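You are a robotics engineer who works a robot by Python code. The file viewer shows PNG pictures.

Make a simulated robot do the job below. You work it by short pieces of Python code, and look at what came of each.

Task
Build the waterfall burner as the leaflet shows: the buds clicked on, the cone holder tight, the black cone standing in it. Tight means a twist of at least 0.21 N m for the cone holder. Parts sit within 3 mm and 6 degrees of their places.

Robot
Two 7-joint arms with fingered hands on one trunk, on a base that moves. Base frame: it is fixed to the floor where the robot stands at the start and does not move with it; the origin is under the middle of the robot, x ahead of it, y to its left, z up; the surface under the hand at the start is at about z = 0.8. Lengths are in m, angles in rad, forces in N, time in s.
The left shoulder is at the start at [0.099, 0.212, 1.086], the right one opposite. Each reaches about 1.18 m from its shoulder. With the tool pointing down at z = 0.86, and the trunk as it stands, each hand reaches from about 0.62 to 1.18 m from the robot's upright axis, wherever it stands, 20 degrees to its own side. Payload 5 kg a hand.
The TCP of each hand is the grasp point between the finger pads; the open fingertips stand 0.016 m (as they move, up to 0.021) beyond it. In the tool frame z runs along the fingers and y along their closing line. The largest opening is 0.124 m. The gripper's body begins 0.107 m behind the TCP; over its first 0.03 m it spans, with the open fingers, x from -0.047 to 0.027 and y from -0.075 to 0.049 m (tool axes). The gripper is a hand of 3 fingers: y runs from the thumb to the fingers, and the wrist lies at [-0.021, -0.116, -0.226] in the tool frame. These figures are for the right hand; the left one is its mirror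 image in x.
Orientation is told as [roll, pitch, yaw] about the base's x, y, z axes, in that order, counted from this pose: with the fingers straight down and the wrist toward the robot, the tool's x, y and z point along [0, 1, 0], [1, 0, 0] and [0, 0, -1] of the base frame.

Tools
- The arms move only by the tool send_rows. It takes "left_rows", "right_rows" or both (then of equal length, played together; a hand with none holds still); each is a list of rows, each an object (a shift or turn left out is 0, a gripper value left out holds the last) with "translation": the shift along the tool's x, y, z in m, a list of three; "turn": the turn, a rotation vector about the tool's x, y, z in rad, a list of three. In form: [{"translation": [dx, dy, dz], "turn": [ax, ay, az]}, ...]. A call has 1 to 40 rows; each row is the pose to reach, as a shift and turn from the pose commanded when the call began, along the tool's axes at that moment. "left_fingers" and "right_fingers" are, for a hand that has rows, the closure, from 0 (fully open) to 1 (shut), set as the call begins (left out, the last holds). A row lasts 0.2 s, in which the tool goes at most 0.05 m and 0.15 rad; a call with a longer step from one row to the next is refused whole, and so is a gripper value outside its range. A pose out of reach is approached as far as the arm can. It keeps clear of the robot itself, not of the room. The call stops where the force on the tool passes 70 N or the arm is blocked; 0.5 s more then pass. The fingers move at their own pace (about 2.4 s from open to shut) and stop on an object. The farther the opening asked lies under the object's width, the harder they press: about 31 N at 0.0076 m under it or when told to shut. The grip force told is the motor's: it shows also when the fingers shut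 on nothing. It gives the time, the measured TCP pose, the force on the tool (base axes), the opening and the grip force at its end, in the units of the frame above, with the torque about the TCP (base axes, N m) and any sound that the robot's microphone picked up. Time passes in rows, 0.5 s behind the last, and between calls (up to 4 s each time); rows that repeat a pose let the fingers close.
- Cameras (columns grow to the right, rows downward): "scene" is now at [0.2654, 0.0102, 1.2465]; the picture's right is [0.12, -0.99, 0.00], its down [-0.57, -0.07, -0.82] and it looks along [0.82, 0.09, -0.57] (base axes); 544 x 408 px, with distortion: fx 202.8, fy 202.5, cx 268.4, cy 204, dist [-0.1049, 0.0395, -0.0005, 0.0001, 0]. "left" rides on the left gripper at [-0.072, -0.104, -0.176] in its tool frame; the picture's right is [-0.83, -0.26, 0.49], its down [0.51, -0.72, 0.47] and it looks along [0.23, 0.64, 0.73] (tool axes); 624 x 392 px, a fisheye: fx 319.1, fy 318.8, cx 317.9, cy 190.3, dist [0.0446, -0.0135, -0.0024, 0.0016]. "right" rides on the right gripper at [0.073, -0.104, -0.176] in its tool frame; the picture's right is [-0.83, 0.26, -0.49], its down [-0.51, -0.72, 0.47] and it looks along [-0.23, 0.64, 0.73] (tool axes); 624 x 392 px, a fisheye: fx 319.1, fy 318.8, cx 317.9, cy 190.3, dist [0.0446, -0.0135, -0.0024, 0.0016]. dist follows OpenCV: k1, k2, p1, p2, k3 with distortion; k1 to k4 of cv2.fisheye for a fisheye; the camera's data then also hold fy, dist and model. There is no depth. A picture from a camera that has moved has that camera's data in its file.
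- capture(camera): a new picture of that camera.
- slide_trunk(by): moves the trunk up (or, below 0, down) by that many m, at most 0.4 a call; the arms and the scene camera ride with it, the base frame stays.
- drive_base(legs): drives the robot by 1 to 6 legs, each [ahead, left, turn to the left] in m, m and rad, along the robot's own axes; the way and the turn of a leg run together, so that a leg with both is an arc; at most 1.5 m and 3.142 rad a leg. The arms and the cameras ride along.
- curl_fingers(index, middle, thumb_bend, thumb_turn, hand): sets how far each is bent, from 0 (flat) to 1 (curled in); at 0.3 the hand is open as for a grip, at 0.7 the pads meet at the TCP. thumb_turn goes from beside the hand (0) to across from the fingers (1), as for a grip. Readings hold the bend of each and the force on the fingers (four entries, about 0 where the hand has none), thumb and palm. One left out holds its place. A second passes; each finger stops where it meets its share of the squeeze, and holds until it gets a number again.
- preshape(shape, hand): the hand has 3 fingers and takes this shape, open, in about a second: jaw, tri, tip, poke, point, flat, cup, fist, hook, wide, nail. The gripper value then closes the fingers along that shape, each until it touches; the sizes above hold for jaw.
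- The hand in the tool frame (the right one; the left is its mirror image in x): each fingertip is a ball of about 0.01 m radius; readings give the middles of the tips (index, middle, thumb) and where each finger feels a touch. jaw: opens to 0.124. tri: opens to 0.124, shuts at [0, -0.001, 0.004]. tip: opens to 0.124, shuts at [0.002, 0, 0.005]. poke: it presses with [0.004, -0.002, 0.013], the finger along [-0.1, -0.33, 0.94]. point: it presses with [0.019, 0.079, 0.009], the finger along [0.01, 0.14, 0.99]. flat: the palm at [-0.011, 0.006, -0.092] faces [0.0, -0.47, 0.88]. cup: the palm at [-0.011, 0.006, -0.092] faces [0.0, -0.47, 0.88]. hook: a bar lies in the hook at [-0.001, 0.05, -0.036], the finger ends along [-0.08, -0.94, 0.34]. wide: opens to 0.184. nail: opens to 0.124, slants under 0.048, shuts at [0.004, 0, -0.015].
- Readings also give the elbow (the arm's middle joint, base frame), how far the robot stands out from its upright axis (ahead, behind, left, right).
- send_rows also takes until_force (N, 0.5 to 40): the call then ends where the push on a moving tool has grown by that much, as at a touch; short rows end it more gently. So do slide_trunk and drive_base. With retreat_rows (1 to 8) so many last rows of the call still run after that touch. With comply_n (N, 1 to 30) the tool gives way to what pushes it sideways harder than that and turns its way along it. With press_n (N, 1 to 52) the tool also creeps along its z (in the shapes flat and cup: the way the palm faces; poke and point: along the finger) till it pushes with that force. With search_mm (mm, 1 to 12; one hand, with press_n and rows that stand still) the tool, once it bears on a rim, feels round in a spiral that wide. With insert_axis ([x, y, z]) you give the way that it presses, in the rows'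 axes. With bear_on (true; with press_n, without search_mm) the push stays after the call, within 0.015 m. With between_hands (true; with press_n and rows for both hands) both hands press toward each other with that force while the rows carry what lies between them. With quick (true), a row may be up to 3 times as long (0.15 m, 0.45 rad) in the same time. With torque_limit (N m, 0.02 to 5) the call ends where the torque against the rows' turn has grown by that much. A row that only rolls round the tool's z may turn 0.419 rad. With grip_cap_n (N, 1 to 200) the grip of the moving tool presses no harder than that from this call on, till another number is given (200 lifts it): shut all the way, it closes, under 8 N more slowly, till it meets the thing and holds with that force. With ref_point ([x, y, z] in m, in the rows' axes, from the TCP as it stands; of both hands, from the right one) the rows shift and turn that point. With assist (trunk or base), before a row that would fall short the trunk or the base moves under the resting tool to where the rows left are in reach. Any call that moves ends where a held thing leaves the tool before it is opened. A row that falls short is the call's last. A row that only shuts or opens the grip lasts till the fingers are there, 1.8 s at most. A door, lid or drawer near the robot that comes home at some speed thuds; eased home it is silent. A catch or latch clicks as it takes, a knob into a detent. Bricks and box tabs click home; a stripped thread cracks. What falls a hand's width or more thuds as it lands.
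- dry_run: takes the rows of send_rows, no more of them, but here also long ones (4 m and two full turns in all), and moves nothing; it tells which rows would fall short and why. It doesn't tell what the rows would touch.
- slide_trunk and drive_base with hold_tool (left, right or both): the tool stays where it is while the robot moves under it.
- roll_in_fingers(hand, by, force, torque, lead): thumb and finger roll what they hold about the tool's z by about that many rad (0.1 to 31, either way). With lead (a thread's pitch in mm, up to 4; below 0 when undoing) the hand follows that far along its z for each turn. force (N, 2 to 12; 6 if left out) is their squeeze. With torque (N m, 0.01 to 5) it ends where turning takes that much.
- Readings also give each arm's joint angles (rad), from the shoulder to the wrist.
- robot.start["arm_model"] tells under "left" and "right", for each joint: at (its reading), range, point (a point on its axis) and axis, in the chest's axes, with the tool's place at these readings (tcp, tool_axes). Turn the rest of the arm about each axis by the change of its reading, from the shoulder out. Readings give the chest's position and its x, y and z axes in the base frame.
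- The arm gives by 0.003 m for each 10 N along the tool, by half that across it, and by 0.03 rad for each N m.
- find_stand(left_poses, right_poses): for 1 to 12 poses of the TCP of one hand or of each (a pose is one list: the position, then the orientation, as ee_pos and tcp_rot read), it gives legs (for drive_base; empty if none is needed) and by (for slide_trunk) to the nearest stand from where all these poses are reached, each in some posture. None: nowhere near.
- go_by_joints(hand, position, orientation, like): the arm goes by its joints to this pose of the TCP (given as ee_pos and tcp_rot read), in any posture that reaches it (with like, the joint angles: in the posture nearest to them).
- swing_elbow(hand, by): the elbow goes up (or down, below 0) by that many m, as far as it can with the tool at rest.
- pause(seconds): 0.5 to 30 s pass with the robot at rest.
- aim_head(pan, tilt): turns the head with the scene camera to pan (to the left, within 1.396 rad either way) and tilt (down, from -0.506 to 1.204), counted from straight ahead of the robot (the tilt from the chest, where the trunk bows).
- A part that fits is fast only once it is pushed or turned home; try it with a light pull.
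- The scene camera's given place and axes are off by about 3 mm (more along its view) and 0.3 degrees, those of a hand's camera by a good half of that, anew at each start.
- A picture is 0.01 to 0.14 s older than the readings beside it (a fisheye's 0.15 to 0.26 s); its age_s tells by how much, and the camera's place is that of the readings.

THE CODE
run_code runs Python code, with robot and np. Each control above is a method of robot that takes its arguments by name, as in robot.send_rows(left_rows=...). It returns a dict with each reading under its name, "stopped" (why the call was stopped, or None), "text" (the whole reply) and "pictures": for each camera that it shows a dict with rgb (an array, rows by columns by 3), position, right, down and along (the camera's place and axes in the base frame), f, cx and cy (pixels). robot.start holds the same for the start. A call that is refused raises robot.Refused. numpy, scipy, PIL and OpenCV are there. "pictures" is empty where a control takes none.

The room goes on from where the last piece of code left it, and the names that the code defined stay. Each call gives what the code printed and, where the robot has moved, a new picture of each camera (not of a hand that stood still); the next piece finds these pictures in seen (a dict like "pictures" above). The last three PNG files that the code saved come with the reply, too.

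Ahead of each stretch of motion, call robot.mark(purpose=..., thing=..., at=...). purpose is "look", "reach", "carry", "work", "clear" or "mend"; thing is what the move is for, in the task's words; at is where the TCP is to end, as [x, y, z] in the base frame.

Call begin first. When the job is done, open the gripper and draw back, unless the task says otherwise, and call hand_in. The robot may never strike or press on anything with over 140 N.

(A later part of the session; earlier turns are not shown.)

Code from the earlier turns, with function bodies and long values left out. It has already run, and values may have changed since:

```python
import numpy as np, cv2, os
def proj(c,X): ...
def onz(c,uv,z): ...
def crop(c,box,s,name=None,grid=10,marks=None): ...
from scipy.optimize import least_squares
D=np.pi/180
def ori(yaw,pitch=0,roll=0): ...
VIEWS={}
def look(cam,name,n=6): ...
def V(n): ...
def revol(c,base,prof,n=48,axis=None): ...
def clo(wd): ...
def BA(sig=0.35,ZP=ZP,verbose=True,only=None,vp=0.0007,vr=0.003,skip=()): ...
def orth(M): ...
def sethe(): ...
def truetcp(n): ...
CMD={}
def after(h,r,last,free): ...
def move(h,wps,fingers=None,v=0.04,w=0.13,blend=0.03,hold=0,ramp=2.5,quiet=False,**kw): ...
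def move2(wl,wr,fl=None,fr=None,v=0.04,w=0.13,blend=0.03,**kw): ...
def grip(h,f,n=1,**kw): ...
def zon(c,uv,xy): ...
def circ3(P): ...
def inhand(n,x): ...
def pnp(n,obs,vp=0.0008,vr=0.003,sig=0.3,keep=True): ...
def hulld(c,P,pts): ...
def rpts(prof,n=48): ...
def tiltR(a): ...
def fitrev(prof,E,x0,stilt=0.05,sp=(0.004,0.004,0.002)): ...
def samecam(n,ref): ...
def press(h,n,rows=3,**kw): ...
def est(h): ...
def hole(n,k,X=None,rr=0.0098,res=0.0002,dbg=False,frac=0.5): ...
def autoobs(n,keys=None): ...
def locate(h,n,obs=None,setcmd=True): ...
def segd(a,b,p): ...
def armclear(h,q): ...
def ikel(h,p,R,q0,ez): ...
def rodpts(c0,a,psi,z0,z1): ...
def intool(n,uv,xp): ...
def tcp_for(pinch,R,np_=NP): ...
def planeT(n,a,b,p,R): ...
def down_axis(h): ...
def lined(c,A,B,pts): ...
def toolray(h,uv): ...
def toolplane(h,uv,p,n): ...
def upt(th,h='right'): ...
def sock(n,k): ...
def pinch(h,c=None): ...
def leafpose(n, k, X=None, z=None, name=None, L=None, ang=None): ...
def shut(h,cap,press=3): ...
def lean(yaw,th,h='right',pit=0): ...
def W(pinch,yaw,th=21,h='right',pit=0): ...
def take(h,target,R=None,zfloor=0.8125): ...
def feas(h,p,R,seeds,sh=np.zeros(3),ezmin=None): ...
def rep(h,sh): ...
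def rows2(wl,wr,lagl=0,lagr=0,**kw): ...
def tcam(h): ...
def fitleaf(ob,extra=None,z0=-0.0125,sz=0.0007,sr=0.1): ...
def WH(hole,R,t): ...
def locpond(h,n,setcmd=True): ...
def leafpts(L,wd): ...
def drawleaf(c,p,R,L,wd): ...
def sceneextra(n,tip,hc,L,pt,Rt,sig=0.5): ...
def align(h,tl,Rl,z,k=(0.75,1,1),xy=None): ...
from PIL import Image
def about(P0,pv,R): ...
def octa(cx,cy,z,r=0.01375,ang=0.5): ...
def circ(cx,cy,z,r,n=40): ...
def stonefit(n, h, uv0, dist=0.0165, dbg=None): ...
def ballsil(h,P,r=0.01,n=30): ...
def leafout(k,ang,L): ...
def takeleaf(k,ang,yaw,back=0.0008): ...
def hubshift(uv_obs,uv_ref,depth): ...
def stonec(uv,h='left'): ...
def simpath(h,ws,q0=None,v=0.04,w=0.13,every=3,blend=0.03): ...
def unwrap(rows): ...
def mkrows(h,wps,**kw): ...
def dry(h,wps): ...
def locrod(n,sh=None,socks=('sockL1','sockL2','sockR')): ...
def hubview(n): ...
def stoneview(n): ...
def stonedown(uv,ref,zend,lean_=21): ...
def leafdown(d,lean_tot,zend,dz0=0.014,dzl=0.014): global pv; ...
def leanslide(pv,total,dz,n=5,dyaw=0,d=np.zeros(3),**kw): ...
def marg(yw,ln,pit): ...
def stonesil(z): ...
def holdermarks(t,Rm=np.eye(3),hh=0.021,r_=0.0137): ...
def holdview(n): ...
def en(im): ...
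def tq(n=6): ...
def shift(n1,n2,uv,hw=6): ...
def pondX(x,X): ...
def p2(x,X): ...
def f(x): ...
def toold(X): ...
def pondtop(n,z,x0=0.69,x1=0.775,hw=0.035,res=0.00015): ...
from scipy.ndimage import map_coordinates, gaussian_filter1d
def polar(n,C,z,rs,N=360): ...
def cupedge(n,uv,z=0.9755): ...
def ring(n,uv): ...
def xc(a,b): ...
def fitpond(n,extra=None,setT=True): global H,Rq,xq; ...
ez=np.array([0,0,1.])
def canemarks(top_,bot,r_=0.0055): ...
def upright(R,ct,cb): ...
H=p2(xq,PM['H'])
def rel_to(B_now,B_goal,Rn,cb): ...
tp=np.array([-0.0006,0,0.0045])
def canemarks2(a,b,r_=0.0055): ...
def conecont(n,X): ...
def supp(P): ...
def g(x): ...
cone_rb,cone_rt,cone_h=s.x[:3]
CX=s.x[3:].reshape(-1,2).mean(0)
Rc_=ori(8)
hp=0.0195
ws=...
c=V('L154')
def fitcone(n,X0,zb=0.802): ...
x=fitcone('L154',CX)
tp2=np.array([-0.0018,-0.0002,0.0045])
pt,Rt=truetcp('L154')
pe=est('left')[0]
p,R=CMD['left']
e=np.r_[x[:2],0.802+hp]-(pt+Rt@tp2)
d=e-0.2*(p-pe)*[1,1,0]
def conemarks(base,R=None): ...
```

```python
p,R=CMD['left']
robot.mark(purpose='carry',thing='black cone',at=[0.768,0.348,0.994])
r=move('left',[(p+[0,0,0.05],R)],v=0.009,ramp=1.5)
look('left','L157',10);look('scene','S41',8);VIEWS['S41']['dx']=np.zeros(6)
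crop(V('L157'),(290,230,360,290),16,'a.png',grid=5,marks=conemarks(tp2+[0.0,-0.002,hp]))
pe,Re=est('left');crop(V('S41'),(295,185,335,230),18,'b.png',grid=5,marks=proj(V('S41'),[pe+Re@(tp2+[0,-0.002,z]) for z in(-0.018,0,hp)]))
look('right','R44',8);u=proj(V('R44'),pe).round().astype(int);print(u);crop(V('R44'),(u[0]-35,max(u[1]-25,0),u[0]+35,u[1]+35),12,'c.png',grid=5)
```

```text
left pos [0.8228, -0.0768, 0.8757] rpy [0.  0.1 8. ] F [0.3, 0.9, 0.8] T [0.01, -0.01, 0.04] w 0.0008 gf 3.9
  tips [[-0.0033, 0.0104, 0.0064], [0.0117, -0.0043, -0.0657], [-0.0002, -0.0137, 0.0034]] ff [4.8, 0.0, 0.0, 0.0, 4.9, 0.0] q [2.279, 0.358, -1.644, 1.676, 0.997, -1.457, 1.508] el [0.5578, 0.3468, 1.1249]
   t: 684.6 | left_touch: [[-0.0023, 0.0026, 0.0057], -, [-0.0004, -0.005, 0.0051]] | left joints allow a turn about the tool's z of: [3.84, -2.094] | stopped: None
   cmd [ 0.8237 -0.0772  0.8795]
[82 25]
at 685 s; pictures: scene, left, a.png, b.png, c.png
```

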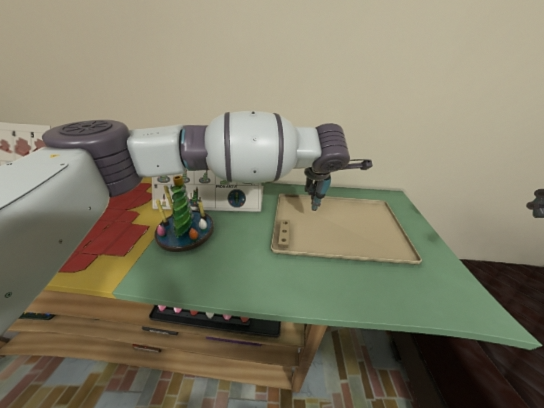

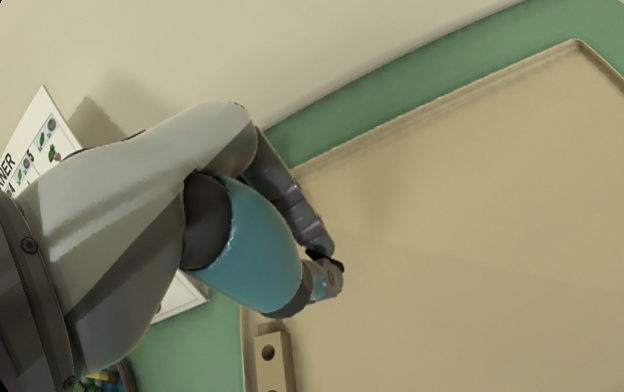

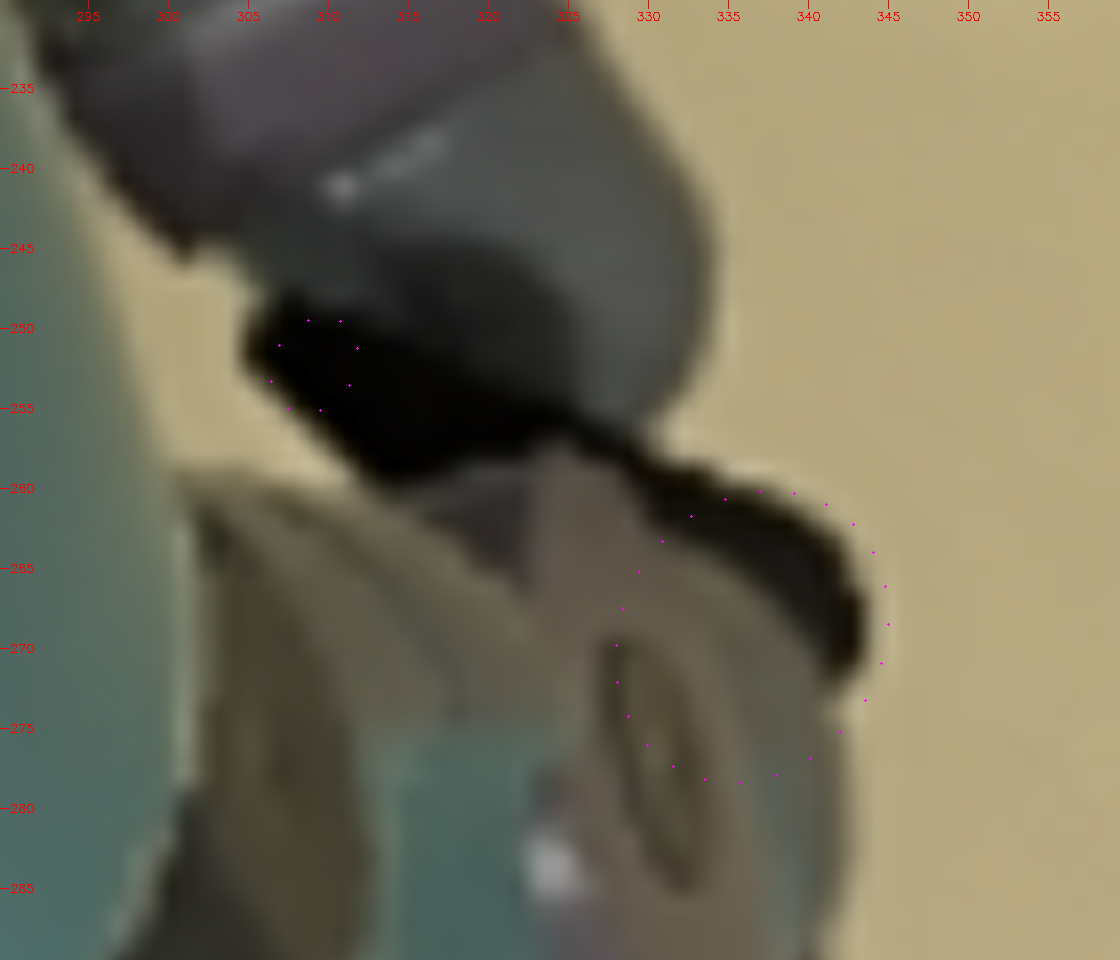

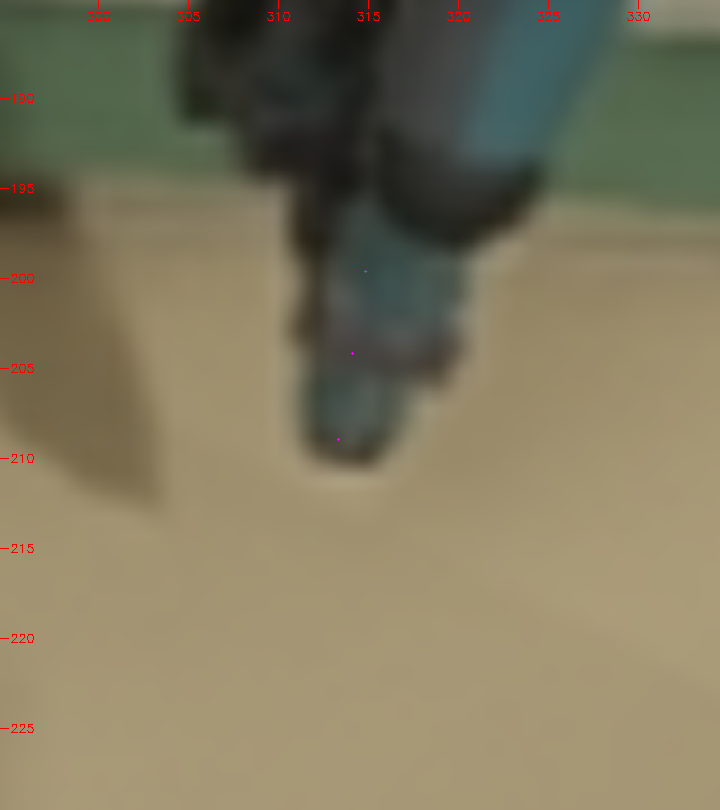

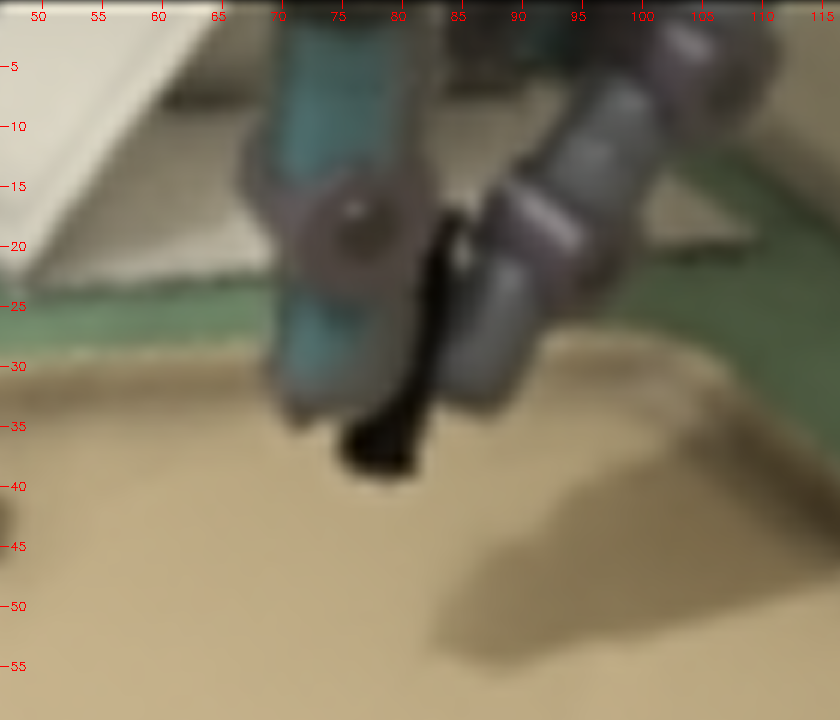

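```python
def edgepts(n,c0,angs,r0,r1,dark_in=True):
    g=V(n)['rgb'].astype(float).mean(2);out=[]
    for a in angs:
        rs=np.arange(r0,r1,0.1);uv=np.array(c0)+rs[:,None]*[np.cos(a*D),-np.sin(a*D)];v=map_coordinates(g,[uv[:,1],uv[:,0]],order=3)
        t=(v[:8].mean()+v[-8:].mean())/2;j=np.argmax(v>t);out.append(uv[j])
    return np.array(out)
P=edgepts('L157',(335,268.5),np.arange(-15,65,8),6.3,12)
def fitbase(P,z,r_):
    X=np.array([toolplane('left',u_,np.array([0,0,z]),ez) for u_ in P]);s=least_squares(lambda x:np.hypot(*(X[:,:2]-x).T)-r_,[-0.001,-0.001],x_scale=0.001);return np.r_[s.x,z],s.fun.std()
kb,sd=fitbase(P,0.024,0.0069);kt=toolplane('left',np.array([307.6,250.8]),np.array([0,0,0.024-cone_h]),ez);print(kb.round(4),sd,kt.round(4))
Rh=ori(-22);p,R=CMD['left']
end=WH(H+[0,0,0.014],Rh,kb)
ws=[(np.array([0.81,0.0,0.98]),ori(3)),(np.array([0.775,0.22,1.035]),ori(-16)),(end[0]+[0,-0.02,0.018],Rh),end]
q=simpath('left',ws,every=4,v=0.03);print(dry('left',ws)[:60])
robot.mark(purpose='carry',thing='black cone',at=(end[0]-[0,0,0.0195]).round(4).tolist())
r=move('left',ws,v=0.03,blend=0.03,ramp=3)
look('left','L158',10);look('scene','S42',8);VIEWS['S42']['dx']=np.zeros(6)
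c=V('L158');crop(c,(295,230,385,310),13,'a.png',grid=5,marks=np.vstack([conemarks(kb),proj(c,circ(*H,0.01375,36))]))
crop(V('S42'),(155,150,200,195),18,'b.png',grid=5)
```

```text
[-0.0007 -0.0022  0.024 ] 0.00010046339961588695 [-0.0011 -0.0006 -0.0143]
0 [ 0.823 -0.073  0.884] [ 2.29  0.36 -1.64  1.68  1.   -1.46  1.5 ] 0.0 clr (array([0.182, 0.84 ]), array([0.556, 0.349, 1.127]))
4 [ 0.812 -0.009  0.966] [ 2.37  0.51 -1.58  1.77  1.11 -1.46  1.34] 0.0 clr (array([0.259, 0.953]), array([0.527, 0.414, 1.165]))
8 [0.794 0.1   1.005] [ 2.4   0.75 -1.53  1.87  1.21 -1.37  1.06] 0.0 clr (array([0.322, 1.   ]), array([0.464, 0.513, 1.166]))
12 [0.777 0.213 1.032] [ 2.41  0.98 -1.47  1.89  1.37 -1.28  0.69] 0.0 clr (array([0.412, 1.   ]), array([0.388, 0.589, 1.154]))
16 [0.77  0.328 1.026] [ 2.38  1.15 -1.44  1.82  1.52 -1.21  0.32] 0.0 clr (array([0.496, 1.   ]), array([0.32 , 0.635, 1.134]))
18 [0.77  0.347 1.014] [ 2.36  1.18 -1.45  1.81  1.52 -1.19  0.28] 0.0 clr (array([0.503, 1.   ]), array([0.309, 0.641, 1.128]))
every row is in reach
left fingertips at the last pose, as n
left pos [0.7697, 0.3483, 1.013] rpy [ -0.2  -0.1 -22.2] F [0.3, 0.3, -0.2] T [-0.01, 0.02, 0.02] w 0.0008 gf 4.2
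  tips [[-0.0033, 0.0104, 0.0064], [0.0117, -0.0043, -0.0657], [-0.0002, -0.0137, 0.0034]] ff [4.7, 0.1, 0.1, 0.0, 4.8, 0.0] q [2.342, 1.183, -1.431, 1.812, 1.525, -1.196, 0.271] el [0.31, 0.6416, 1.1283]
   t: 689.0 | left_touch: [[-0.0018, 0.0046, 0.0058], -, [-0.0014, -0.0057, 0.0047]] | left joints allow a turn about the tool's z of: [2.967, -2.967] | stopped: None
   cmd [0.7701 0.3466 1.0135]
at 689 s; pictures: scene, left, a.png, b.png
```

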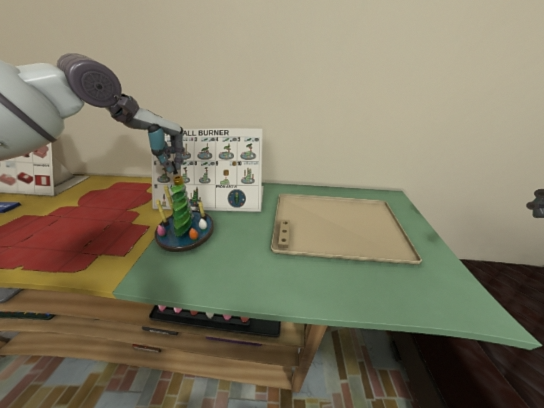

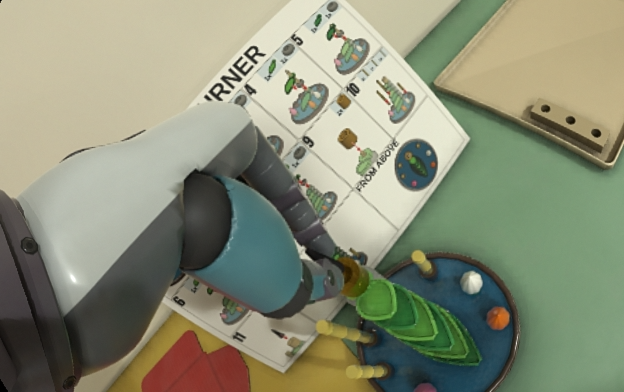

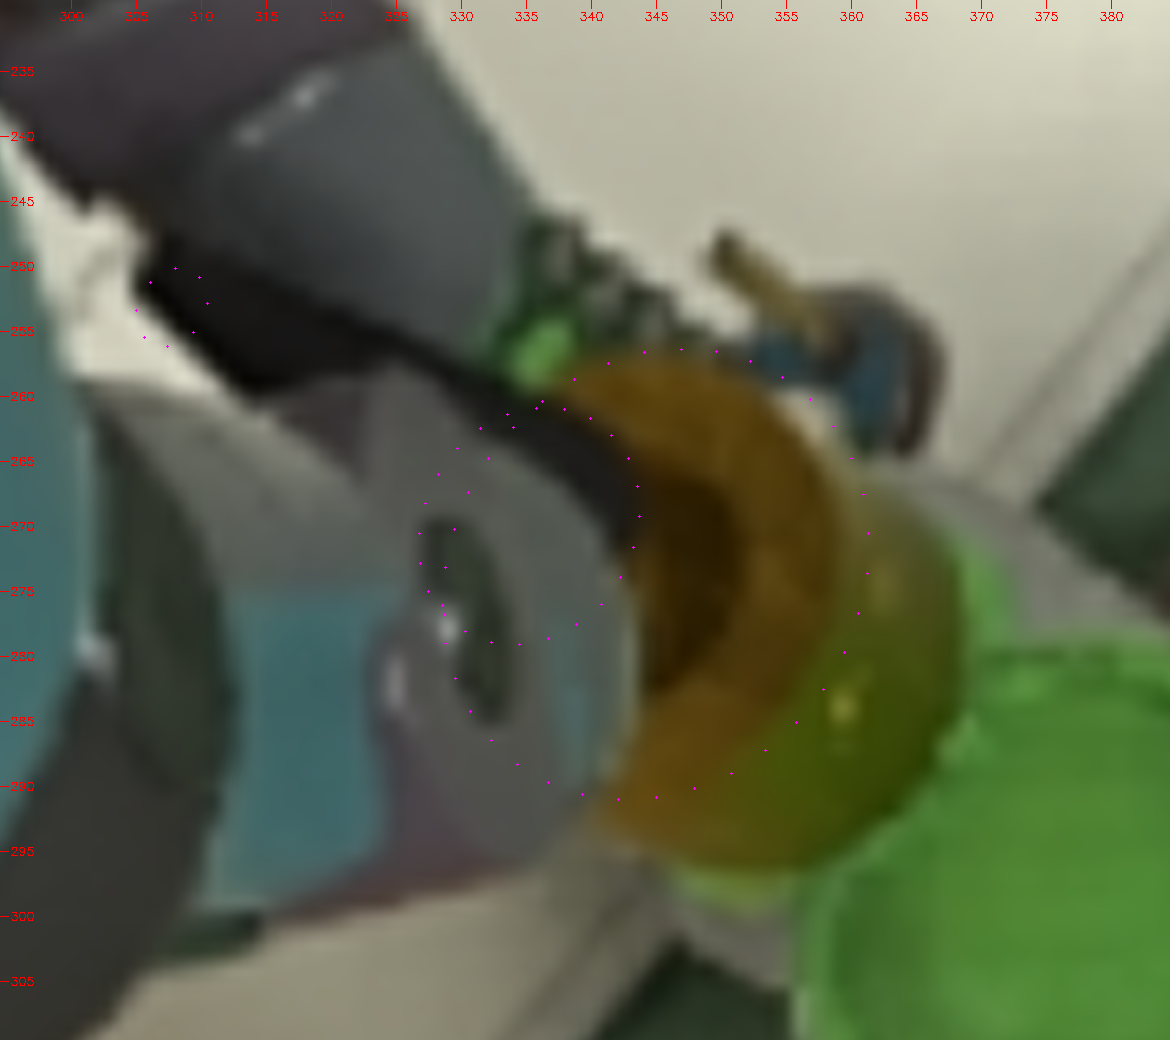

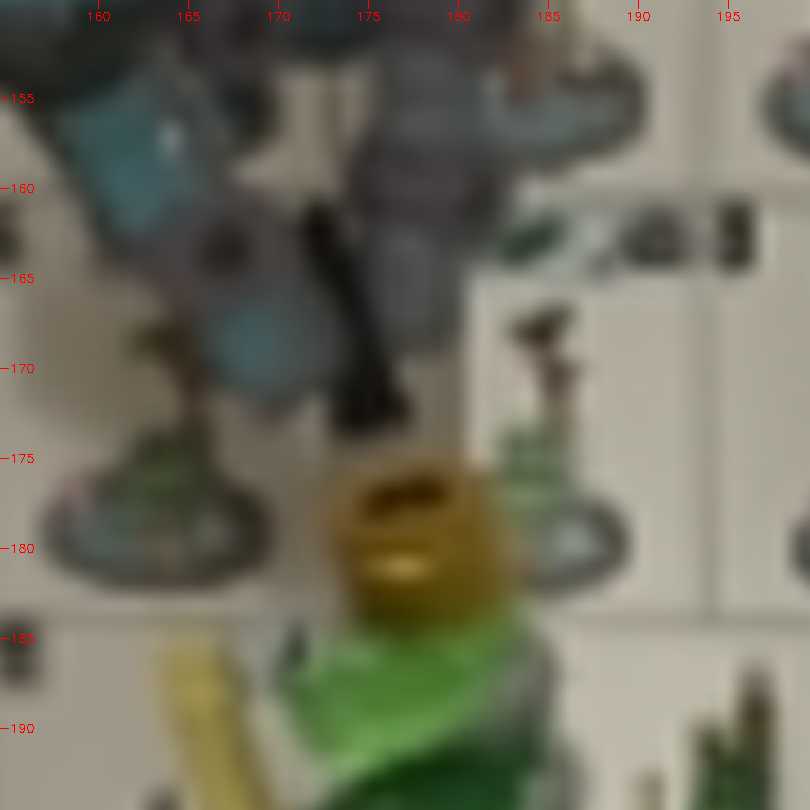

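```python
pt,Rt=truetcp('L158');pe=est('left')[0];B=pt+Rt@kb;S_=onz(V('L158'),np.array([342.8,274.1]),0.9755);e=np.r_[(S_-B)[:2],0];p,R=CMD['left']
print(B.round(4),S_.round(4),e.round(4),'cmd-est',(p-pe).round(4),'tilt',np.degrees((Rt@(kb-kt))[:2]/cone_h).round(1))
d=e-0.3*np.r_[(p-pe)[:2],0]
robot.mark(purpose='carry',thing='black cone',at=(p+d-[0,0,0.0195]).round(4).tolist())
r=move('left',[(p+d-[0,0,B[2]-0.9785],R)],v=0.004,ramp=1)
look('left','L159',10);look('scene','S43',10);VIEWS['S43']['dx']=np.zeros(6)
c=V('L159');pt,Rt=truetcp('L159');B=pt+Rt@kb;print(B.round(4))
im=crop(c,(310,240,370,300),18,grid=5,marks=np.vstack([conemarks(kb),proj(c,circ(B[0],B[1],0.9755,0.01375,36)),proj(c,circ(B[0],B[1],0.9755,0.0079,24))]));Image.fromarray(en(im)).save('a.png')
crop(V('S43'),(160,158,195,190),24,'b.png',grid=5)
```

```text
[0.7677 0.3482 0.9894] [0.7685 0.3481 0.9755] [ 0.0008 -0.0002  0.    ] cmd-est [ 0.0002 -0.0017  0.0003] tilt [-2.   1.2]
left pos [0.7712, 0.3479, 1.001] rpy [ -0.1  -0.1 -22.2] F [0.5, -0.1, -1.0] T [-0.02, 0.0, 0.03] w 0.0008 gf 3.5
  tips [[-0.0033, 0.0104, 0.0064], [0.0117, -0.0043, -0.0657], [-0.0002, -0.0137, 0.0034]] ff [4.7, 0.0, 0.0, 0.0, 4.9, 0.0] q [2.325, 1.187, -1.435, 1.82, 1.513, -1.178, 0.276] el [0.3072, 0.6414, 1.1219]
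   t: 690.2 | left_touch: [[-0.0029, 0.0042, 0.0054], -, [-0.0011, -0.0056, 0.005]] | left joints allow a turn about the tool's z of: [2.967, -2.967] | stopped: None
   cmd [0.7708 0.3469 1.0026]
[0.7677 0.3482 0.9769]
at 690 s; pictures: scene, left, a.png, b.png
```

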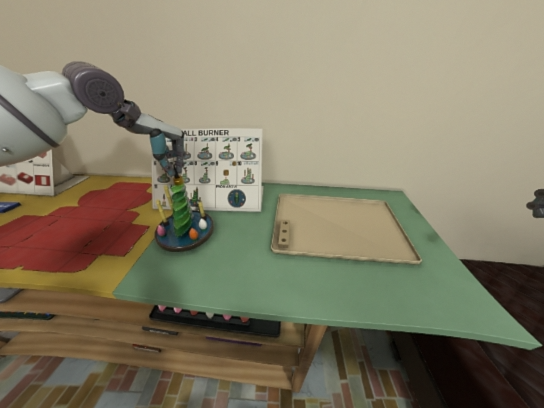

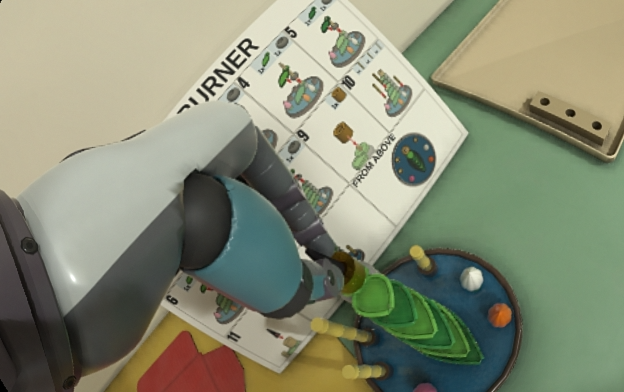

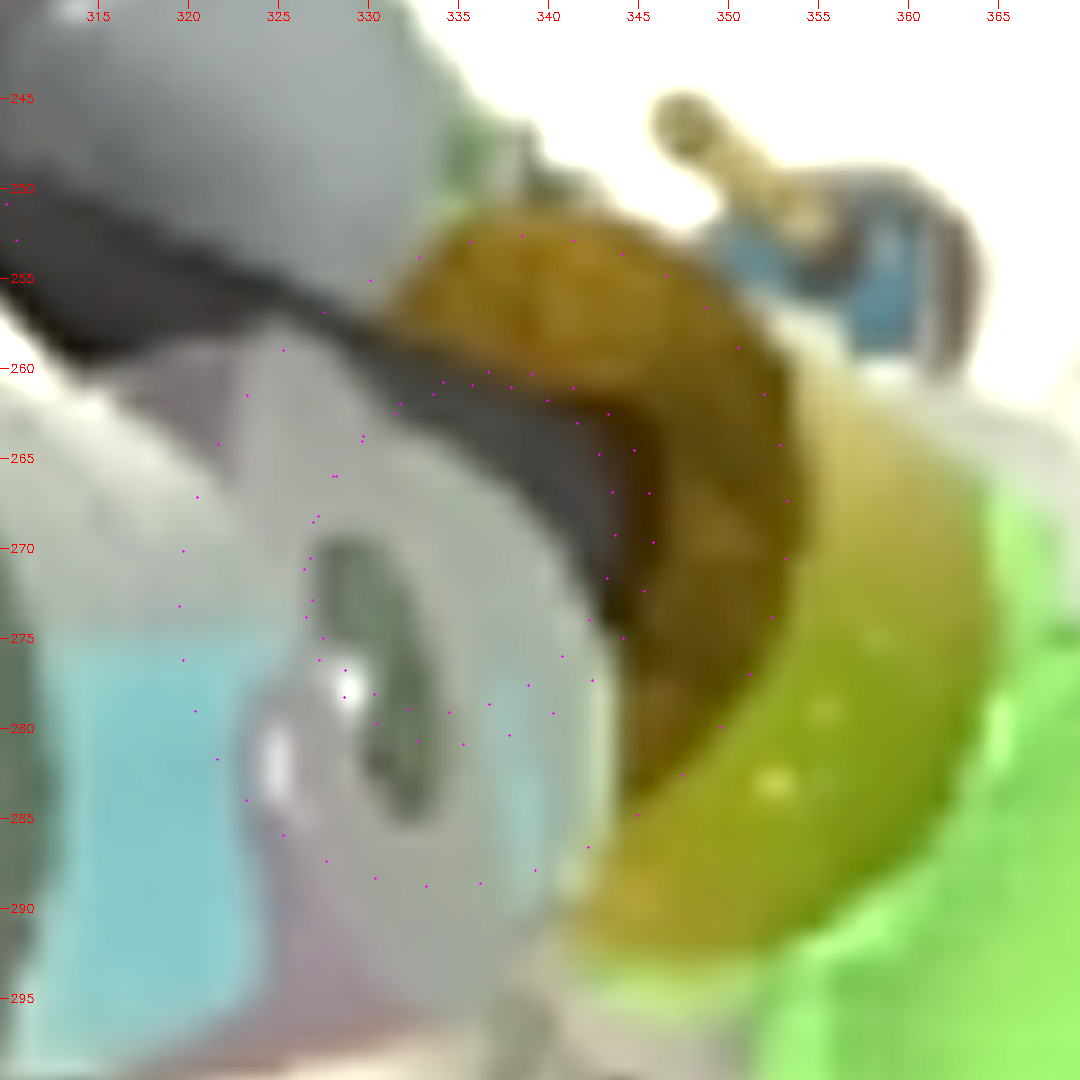

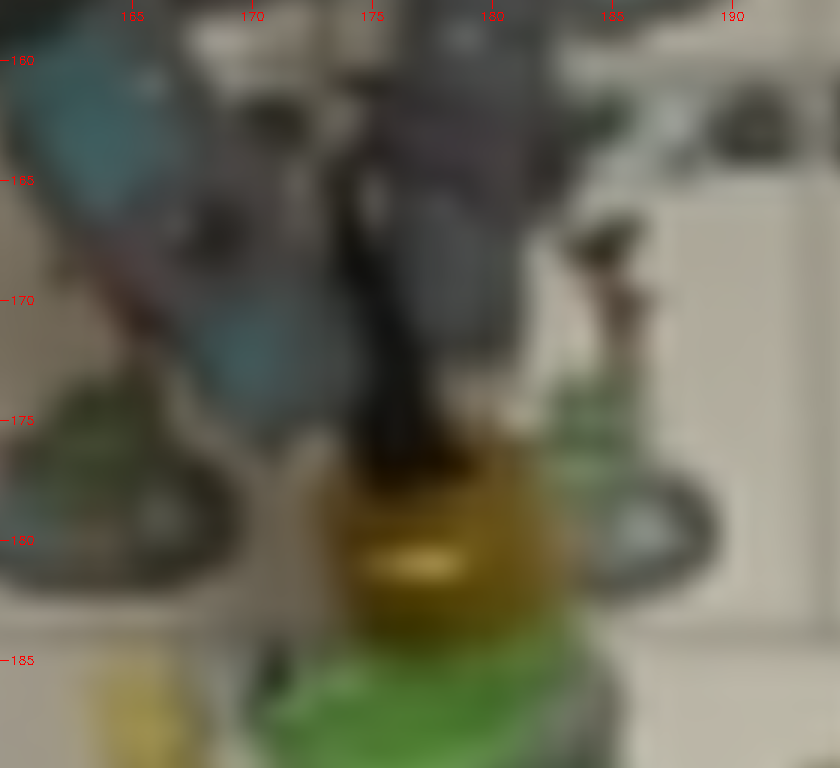

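```python
c=V('L159');u0_=proj(c,np.r_[B[:2],0.9755]);e=onz(c,u0_+[0.9,-0.9],0.9755)-np.r_[B[:2],0.9755];print(e.round(4))
p,R=CMD['left'];z0=est('left')[0][2]
robot.mark(purpose='carry',thing='black cone',at=(p+e-[0,0,0.007]).round(4).tolist())
r=move('left',[(p+e-[0,0,0.0005],R),(p+e-[0,0,0.0085],R)],v=0.0012,blend=0.0003,ramp=1,until_force=1.5)
print('sank',round(z0-est('left')[0][2],4))
look('left','L160',10);look('scene','S44',10);VIEWS['S44']['dx']=np.zeros(6)
c=V('L160');pt,Rt=truetcp('L160');B=pt+Rt@kb;print(B.round(4))
im=crop(c,(300,235,370,300),15,grid=5,marks=np.vstack([conemarks(kb),proj(c,circ(B[0],B[1],0.9755,0.01375,36)),proj(c,circ(B[0],B[1],0.9755,0.0079,24))]));Image.fromarray(en(im)).save('a.png')
crop(V('S44'),(160,158,195,190),24,'b.png',grid=5)
```

```text
[-0.     -0.0009  0.    ]
left pos [0.7698, 0.345, 0.9972] rpy [ -0.1  -0.1 -22.2] F [0.1, 0.4, 1.0] T [0.01, -0.02, 0.01] w 0.0008 gf 4.4
  tips [[-0.0033, 0.0104, 0.0064], [0.0117, -0.0043, -0.0657], [-0.0002, -0.0137, 0.0034]] ff [4.9, 0.0, 0.0, 0.0, 4.9, 0.1] q [2.318, 1.189, -1.433, 1.826, 1.508, -1.175, 0.279] el [0.3065, 0.6418, 1.1203]
   t: 691.6 | left_touch: [[-0.0016, 0.0043, 0.006], -, [-0.0009, -0.0051, 0.0045]] | left joints allow a turn about the tool's z of: [2.967, -2.967] | stopped in row 5 (left hand): the force on the tool changed by as much as was asked; the commanded pose now lies on the row's line, as far along as the tool got | stopped: stopped in row 5 (left hand): the force on the tool changed by as much as was asked; the commanded pose now lies on the row's line, as far along as the tool got
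   cmd [0.7695 0.3457 0.9976]
sank 0.0036
[0.7675 0.3469 0.9743]
at 692 s; pictures: scene, left, a.png, b.png
```

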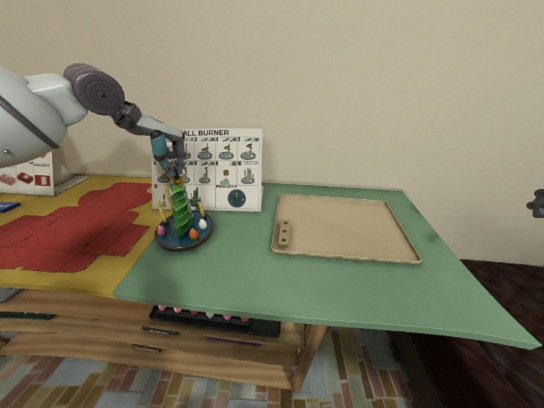

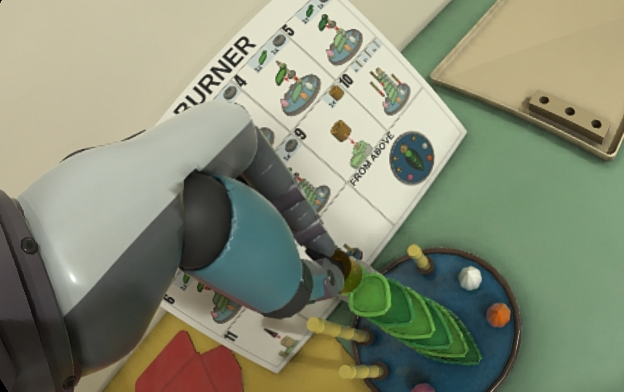

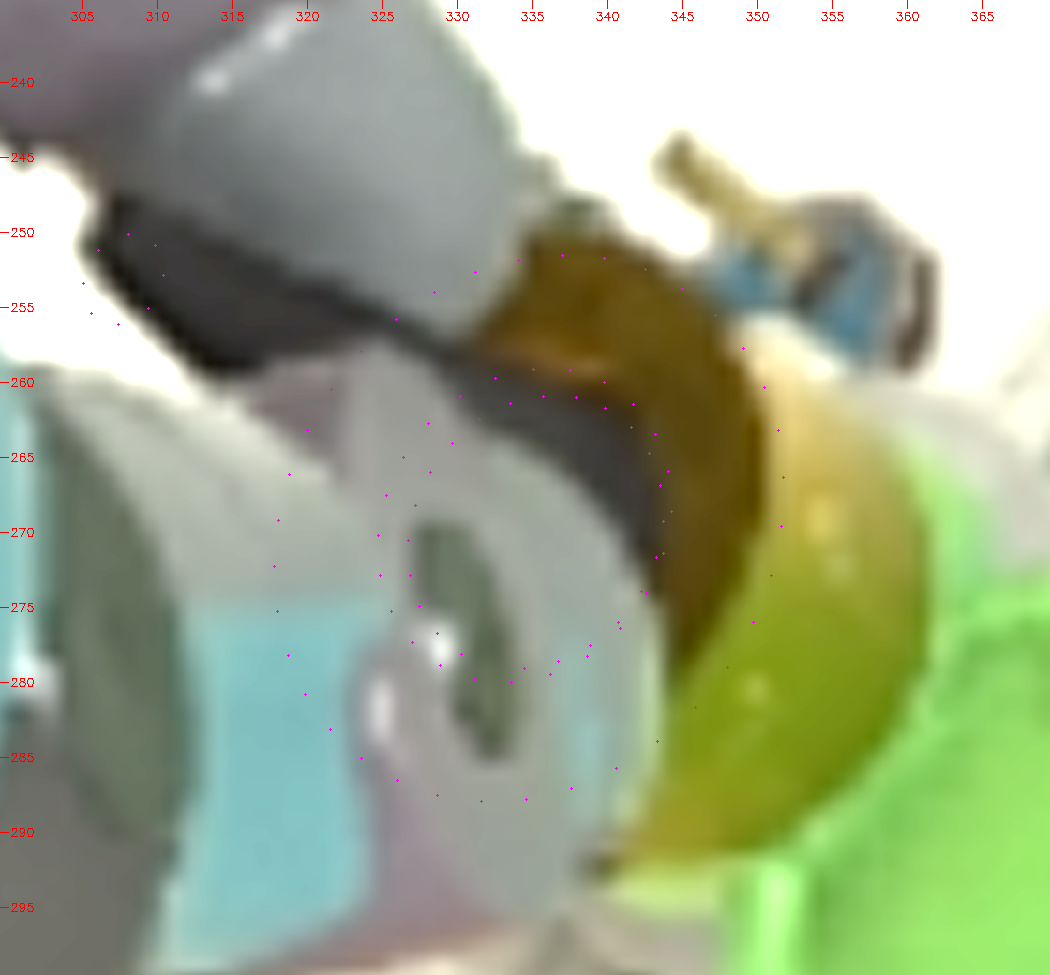

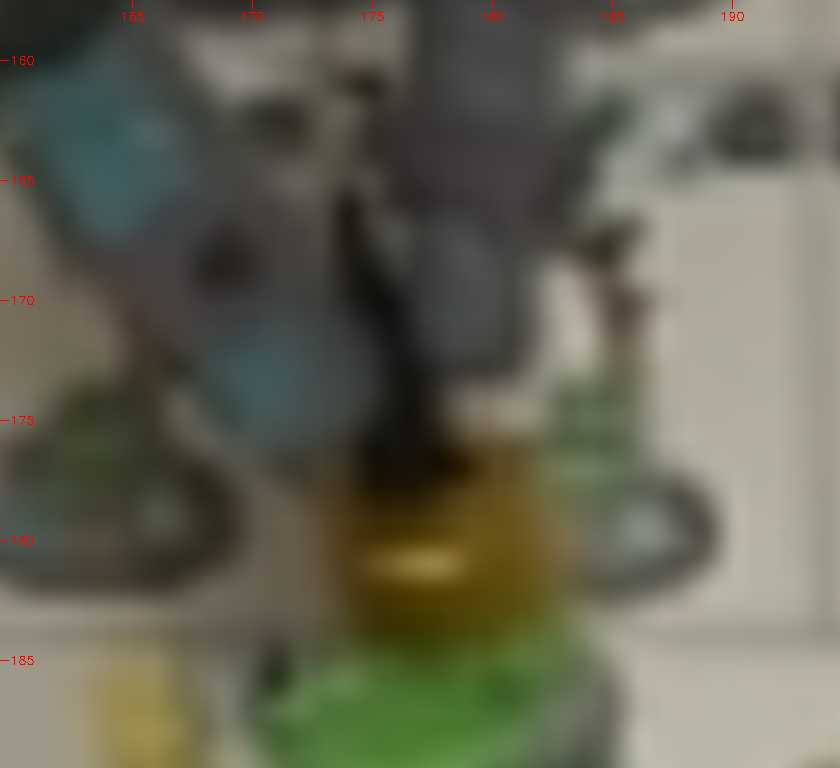

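```python
c=V('L160');e=onz(c,np.array([333.7,268.2]),0.9755)-onz(c,np.array([335.2,269.6]),0.9755);print(e.round(4))
e=np.array([0.0014,-0.0007,0])
p,R=CMD['left'];z0=est('left')[0][2]
robot.mark(purpose='carry',thing='black cone',at=(p+e-[0,0,0.005]).round(4).tolist())
r=move('left',[(p+0.4*e+[0,0,0.001],R),(p+e+[0,0,0.0005],R),(p+e-[0,0,0.0065],R)],v=0.001,blend=0.0003,ramp=1,until_force=1.5)
print('sank',round(z0-est('left')[0][2],4))
look('left','L161',10);look('scene','S45',10);VIEWS['S45']['dx']=np.zeros(6)
c=V('L161');pt,Rt=truetcp('L161');B=pt+Rt@kb;print(B.round(4))
im=crop(c,(300,235,370,300),15,grid=5,marks=np.vstack([conemarks(kb),proj(c,circ(B[0],B[1],0.9755,0.01375,36)),proj(c,circ(B[0],B[1],0.9755,0.0079,24))]));Image.fromarray(en(im)).save('a.png')
crop(V('S45'),(160,158,195,190),24,'b.png',grid=5)
```

```text
[0.0017 0.0001 0.    ]
left pos [0.7722, 0.3456, 0.9926] rpy [ -0.1  -0.1 -22.2] F [0.3, 0.1, -0.8] T [-0.02, 0.01, 0.03] w 0.0008 gf 3.4
  tips [[-0.0033, 0.0104, 0.0064], [0.0117, -0.0043, -0.0657], [-0.0002, -0.0137, 0.0034]] ff [4.7, 0.1, 0.0, 0.0, 4.8, 0.0] q [2.309, 1.185, -1.433, 1.822, 1.503, -1.168, 0.281] el [0.3098, 0.6428, 1.1176]
   t: 694.0 | left_touch: [[-0.0021, 0.0041, 0.0065], -, [-0.0012, -0.0049, 0.005]] | left joints allow a turn about the tool's z of: [2.967, -2.967] | stopped: None
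   cmd [0.7709 0.345  0.9911]
sank 0.0048
[0.769  0.3458 0.9677]
at 694 s; pictures: scene, left, a.png, b.png
```

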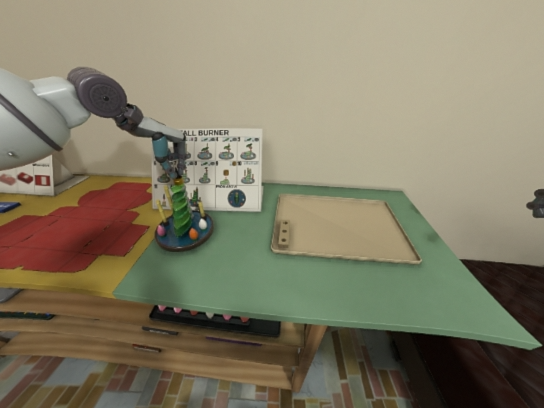

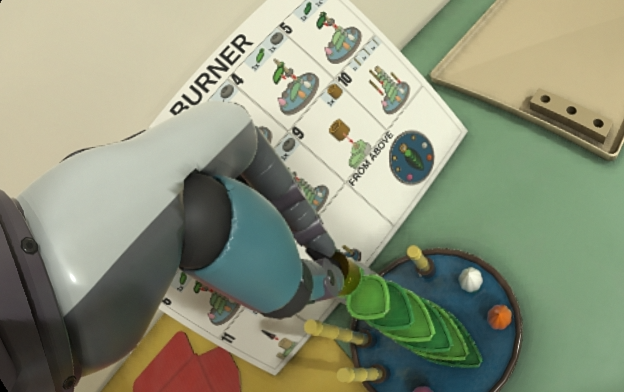

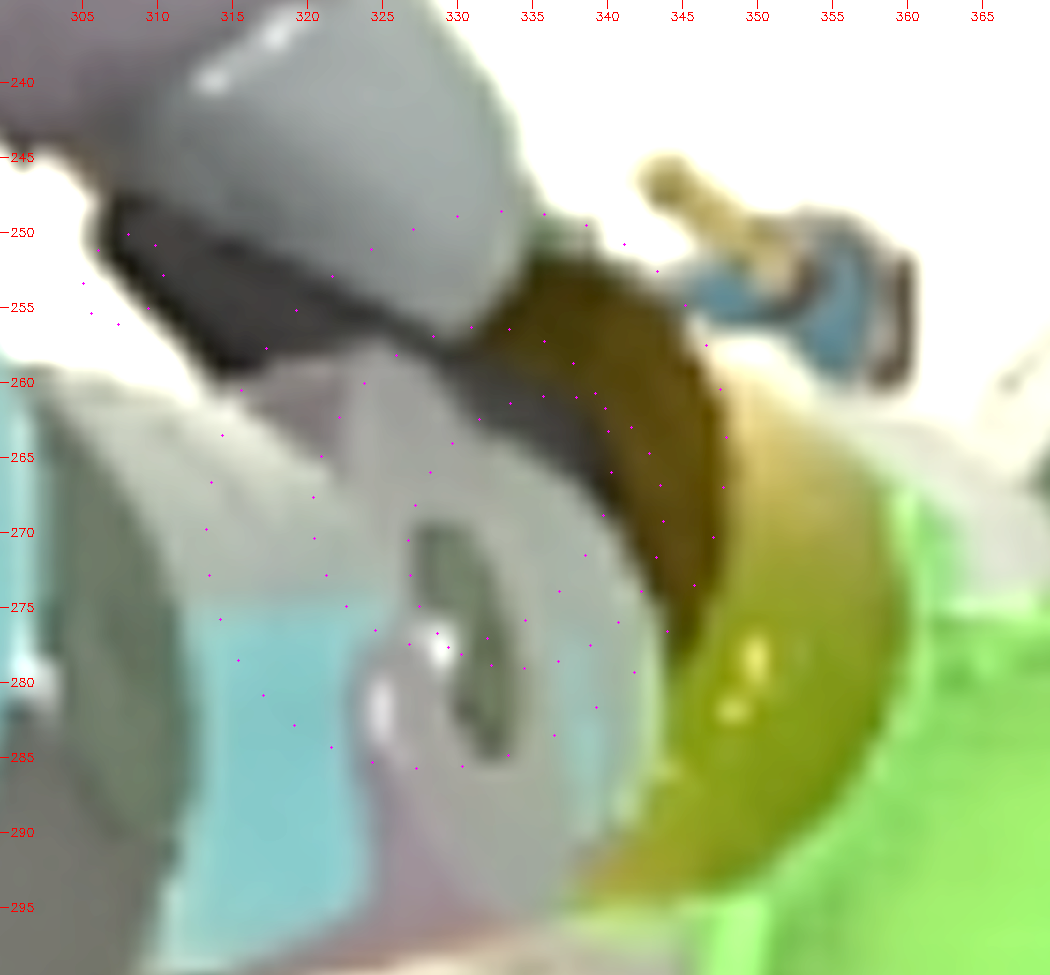

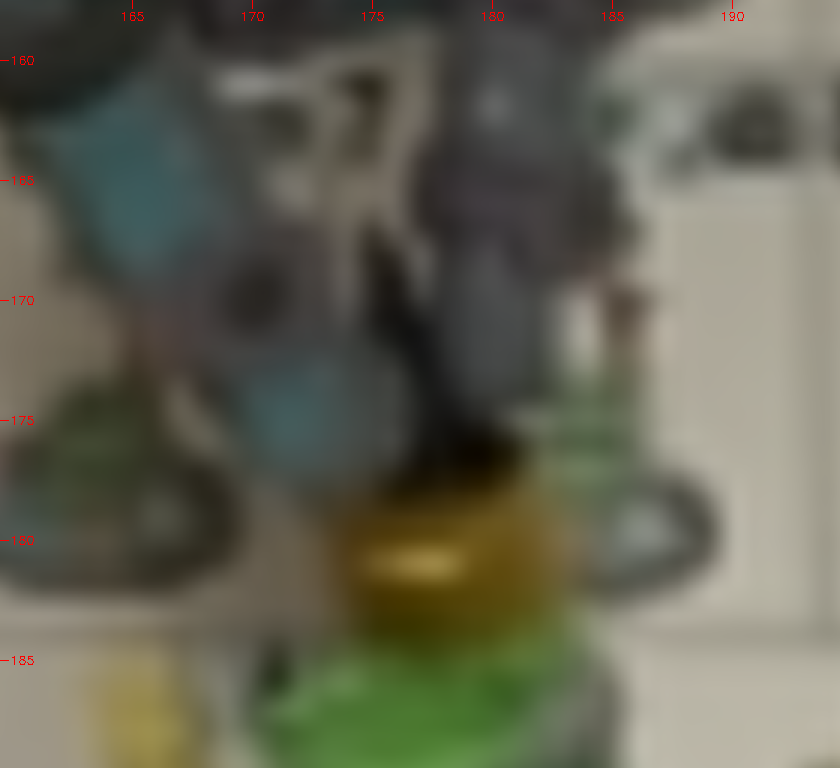

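```python
p,R=CMD['left'];z0=est('left')[0][2]
robot.mark(purpose='carry',thing='black cone',at=(p+[0,0.0007,-0.002]).round(4).tolist())
r=move('left',[(p+[-0.0003,0.0008,-0.0003],R),(p+[-0.0003,0.0008,-0.003],R)],v=0.0007,blend=0.0002,ramp=1,until_force=1.3)
print('sank',round(z0-est('left')[0][2],4))
look('left','L162',6)
c=V('L162');pt,Rt=truetcp('L162');B=pt+Rt@kb;print(B.round(4))
im=crop(c,(300,235,370,300),12,grid=5,marks=np.vstack([conemarks(kb),proj(c,circ(B[0],B[1],0.9755,0.01375,36))]));Image.fromarray(en(im)).save('a.png')
```

```text
left pos [0.7723, 0.3469, 0.9928] rpy [ -0.1  -0.1 -22.2] F [1.1, -0.3, 1.0] T [-0.03, -0.02, 0.03] w 0.0008 gf 4.7
  tips [[-0.0033, 0.0104, 0.0064], [0.0117, -0.0043, -0.0657], [-0.0002, -0.0137, 0.0034]] ff [4.9, 0.0, 0.0, 0.0, 4.8, 0.0] q [2.307, 1.187, -1.431, 1.822, 1.503, -1.168, 0.279] el [0.3088, 0.6402, 1.1181]
   t: 695.5 | left_touch: [[-0.0017, 0.0042, 0.007], -, [-0.001, -0.005, 0.0052]] | left joints allow a turn about the tool's z of: [2.967, -2.967] | stopped in row 5 (left hand): the force on the tool changed by as much as was asked; the commanded pose now lies on the row's line, as far along as the tool got | stopped: stopped in row 5 (left hand): the force on the tool changed by as much as was asked; the commanded pose now lies on the row's line, as far along as the tool got
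   cmd [0.772  0.3468 0.9928]
sank 0.0
[0.7701 0.3471 0.968 ]
at 695 s; pictures: scene, a.png
```

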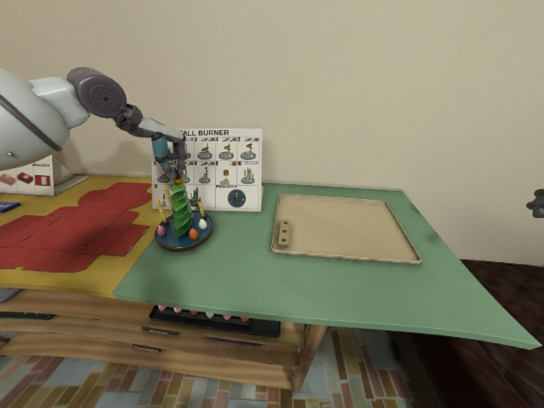

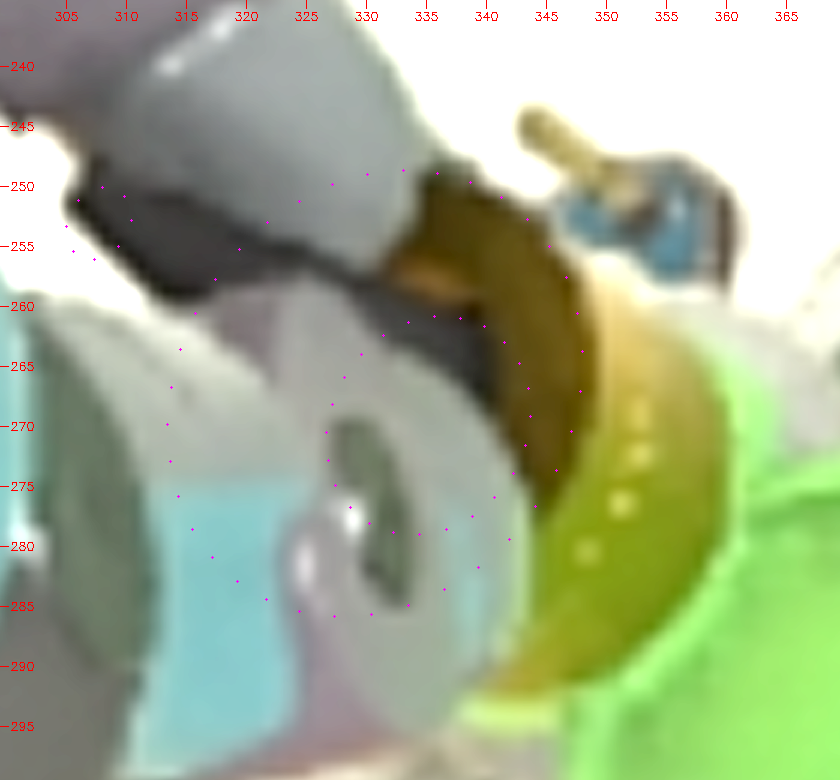

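```python
robot.mark(purpose='clear',thing='black cone',at=(CMD['left'][0]+[0,0,0.06]).round(4).tolist())
r=grip('left',clo(0.034),n=1)
look('left','L163',10);look('scene','S46',10);VIEWS['S46']['dx']=np.zeros(6)
c=V('L163');Cc=onz(c,np.array([331.8,266.8]),0.9755);print(Cc.round(4))
im=crop(c,(290,225,370,300),13,grid=5,marks=proj(c,np.vstack([circ(*Cc,0.01375,36),circ(*Cc[:2],0.970+cone_h,0.002,10)])));Image.fromarray(en(im)).save('a.png')
crop(V('S46'),(160,158,195,190),24,'b.png',grid=5)
```

```text
left pos [0.7723, 0.3469, 0.9925] rpy [ -0.1  -0.1 -22.2] F [0.3, 0.6, 0.4] T [0.03, 0.0, -0.02] w 0.0345 gf 0.1
  tips [[-0.0007, 0.0271, 0.0055], [0.0116, -0.0046, -0.0581], [-0.0006, -0.0286, 0.0033]] ff [0.1, 0.0, 0.1, 0.0, 0.1, 0.0] q [2.306, 1.187, -1.431, 1.822, 1.503, -1.168, 0.279] el [0.3113, 0.6434, 1.1171]
   t: 697.1 | left_mean force: [0.36, 0.07, 0.27] | right_mean force: [-0.1, 0.08, 0.14] | left joints allow a turn about the tool's z of: [2.967, -2.967] | stopped: None
[0.7692 0.3461 0.9755]
at 697 s; pictures: scene, left, a.png, b.png
```

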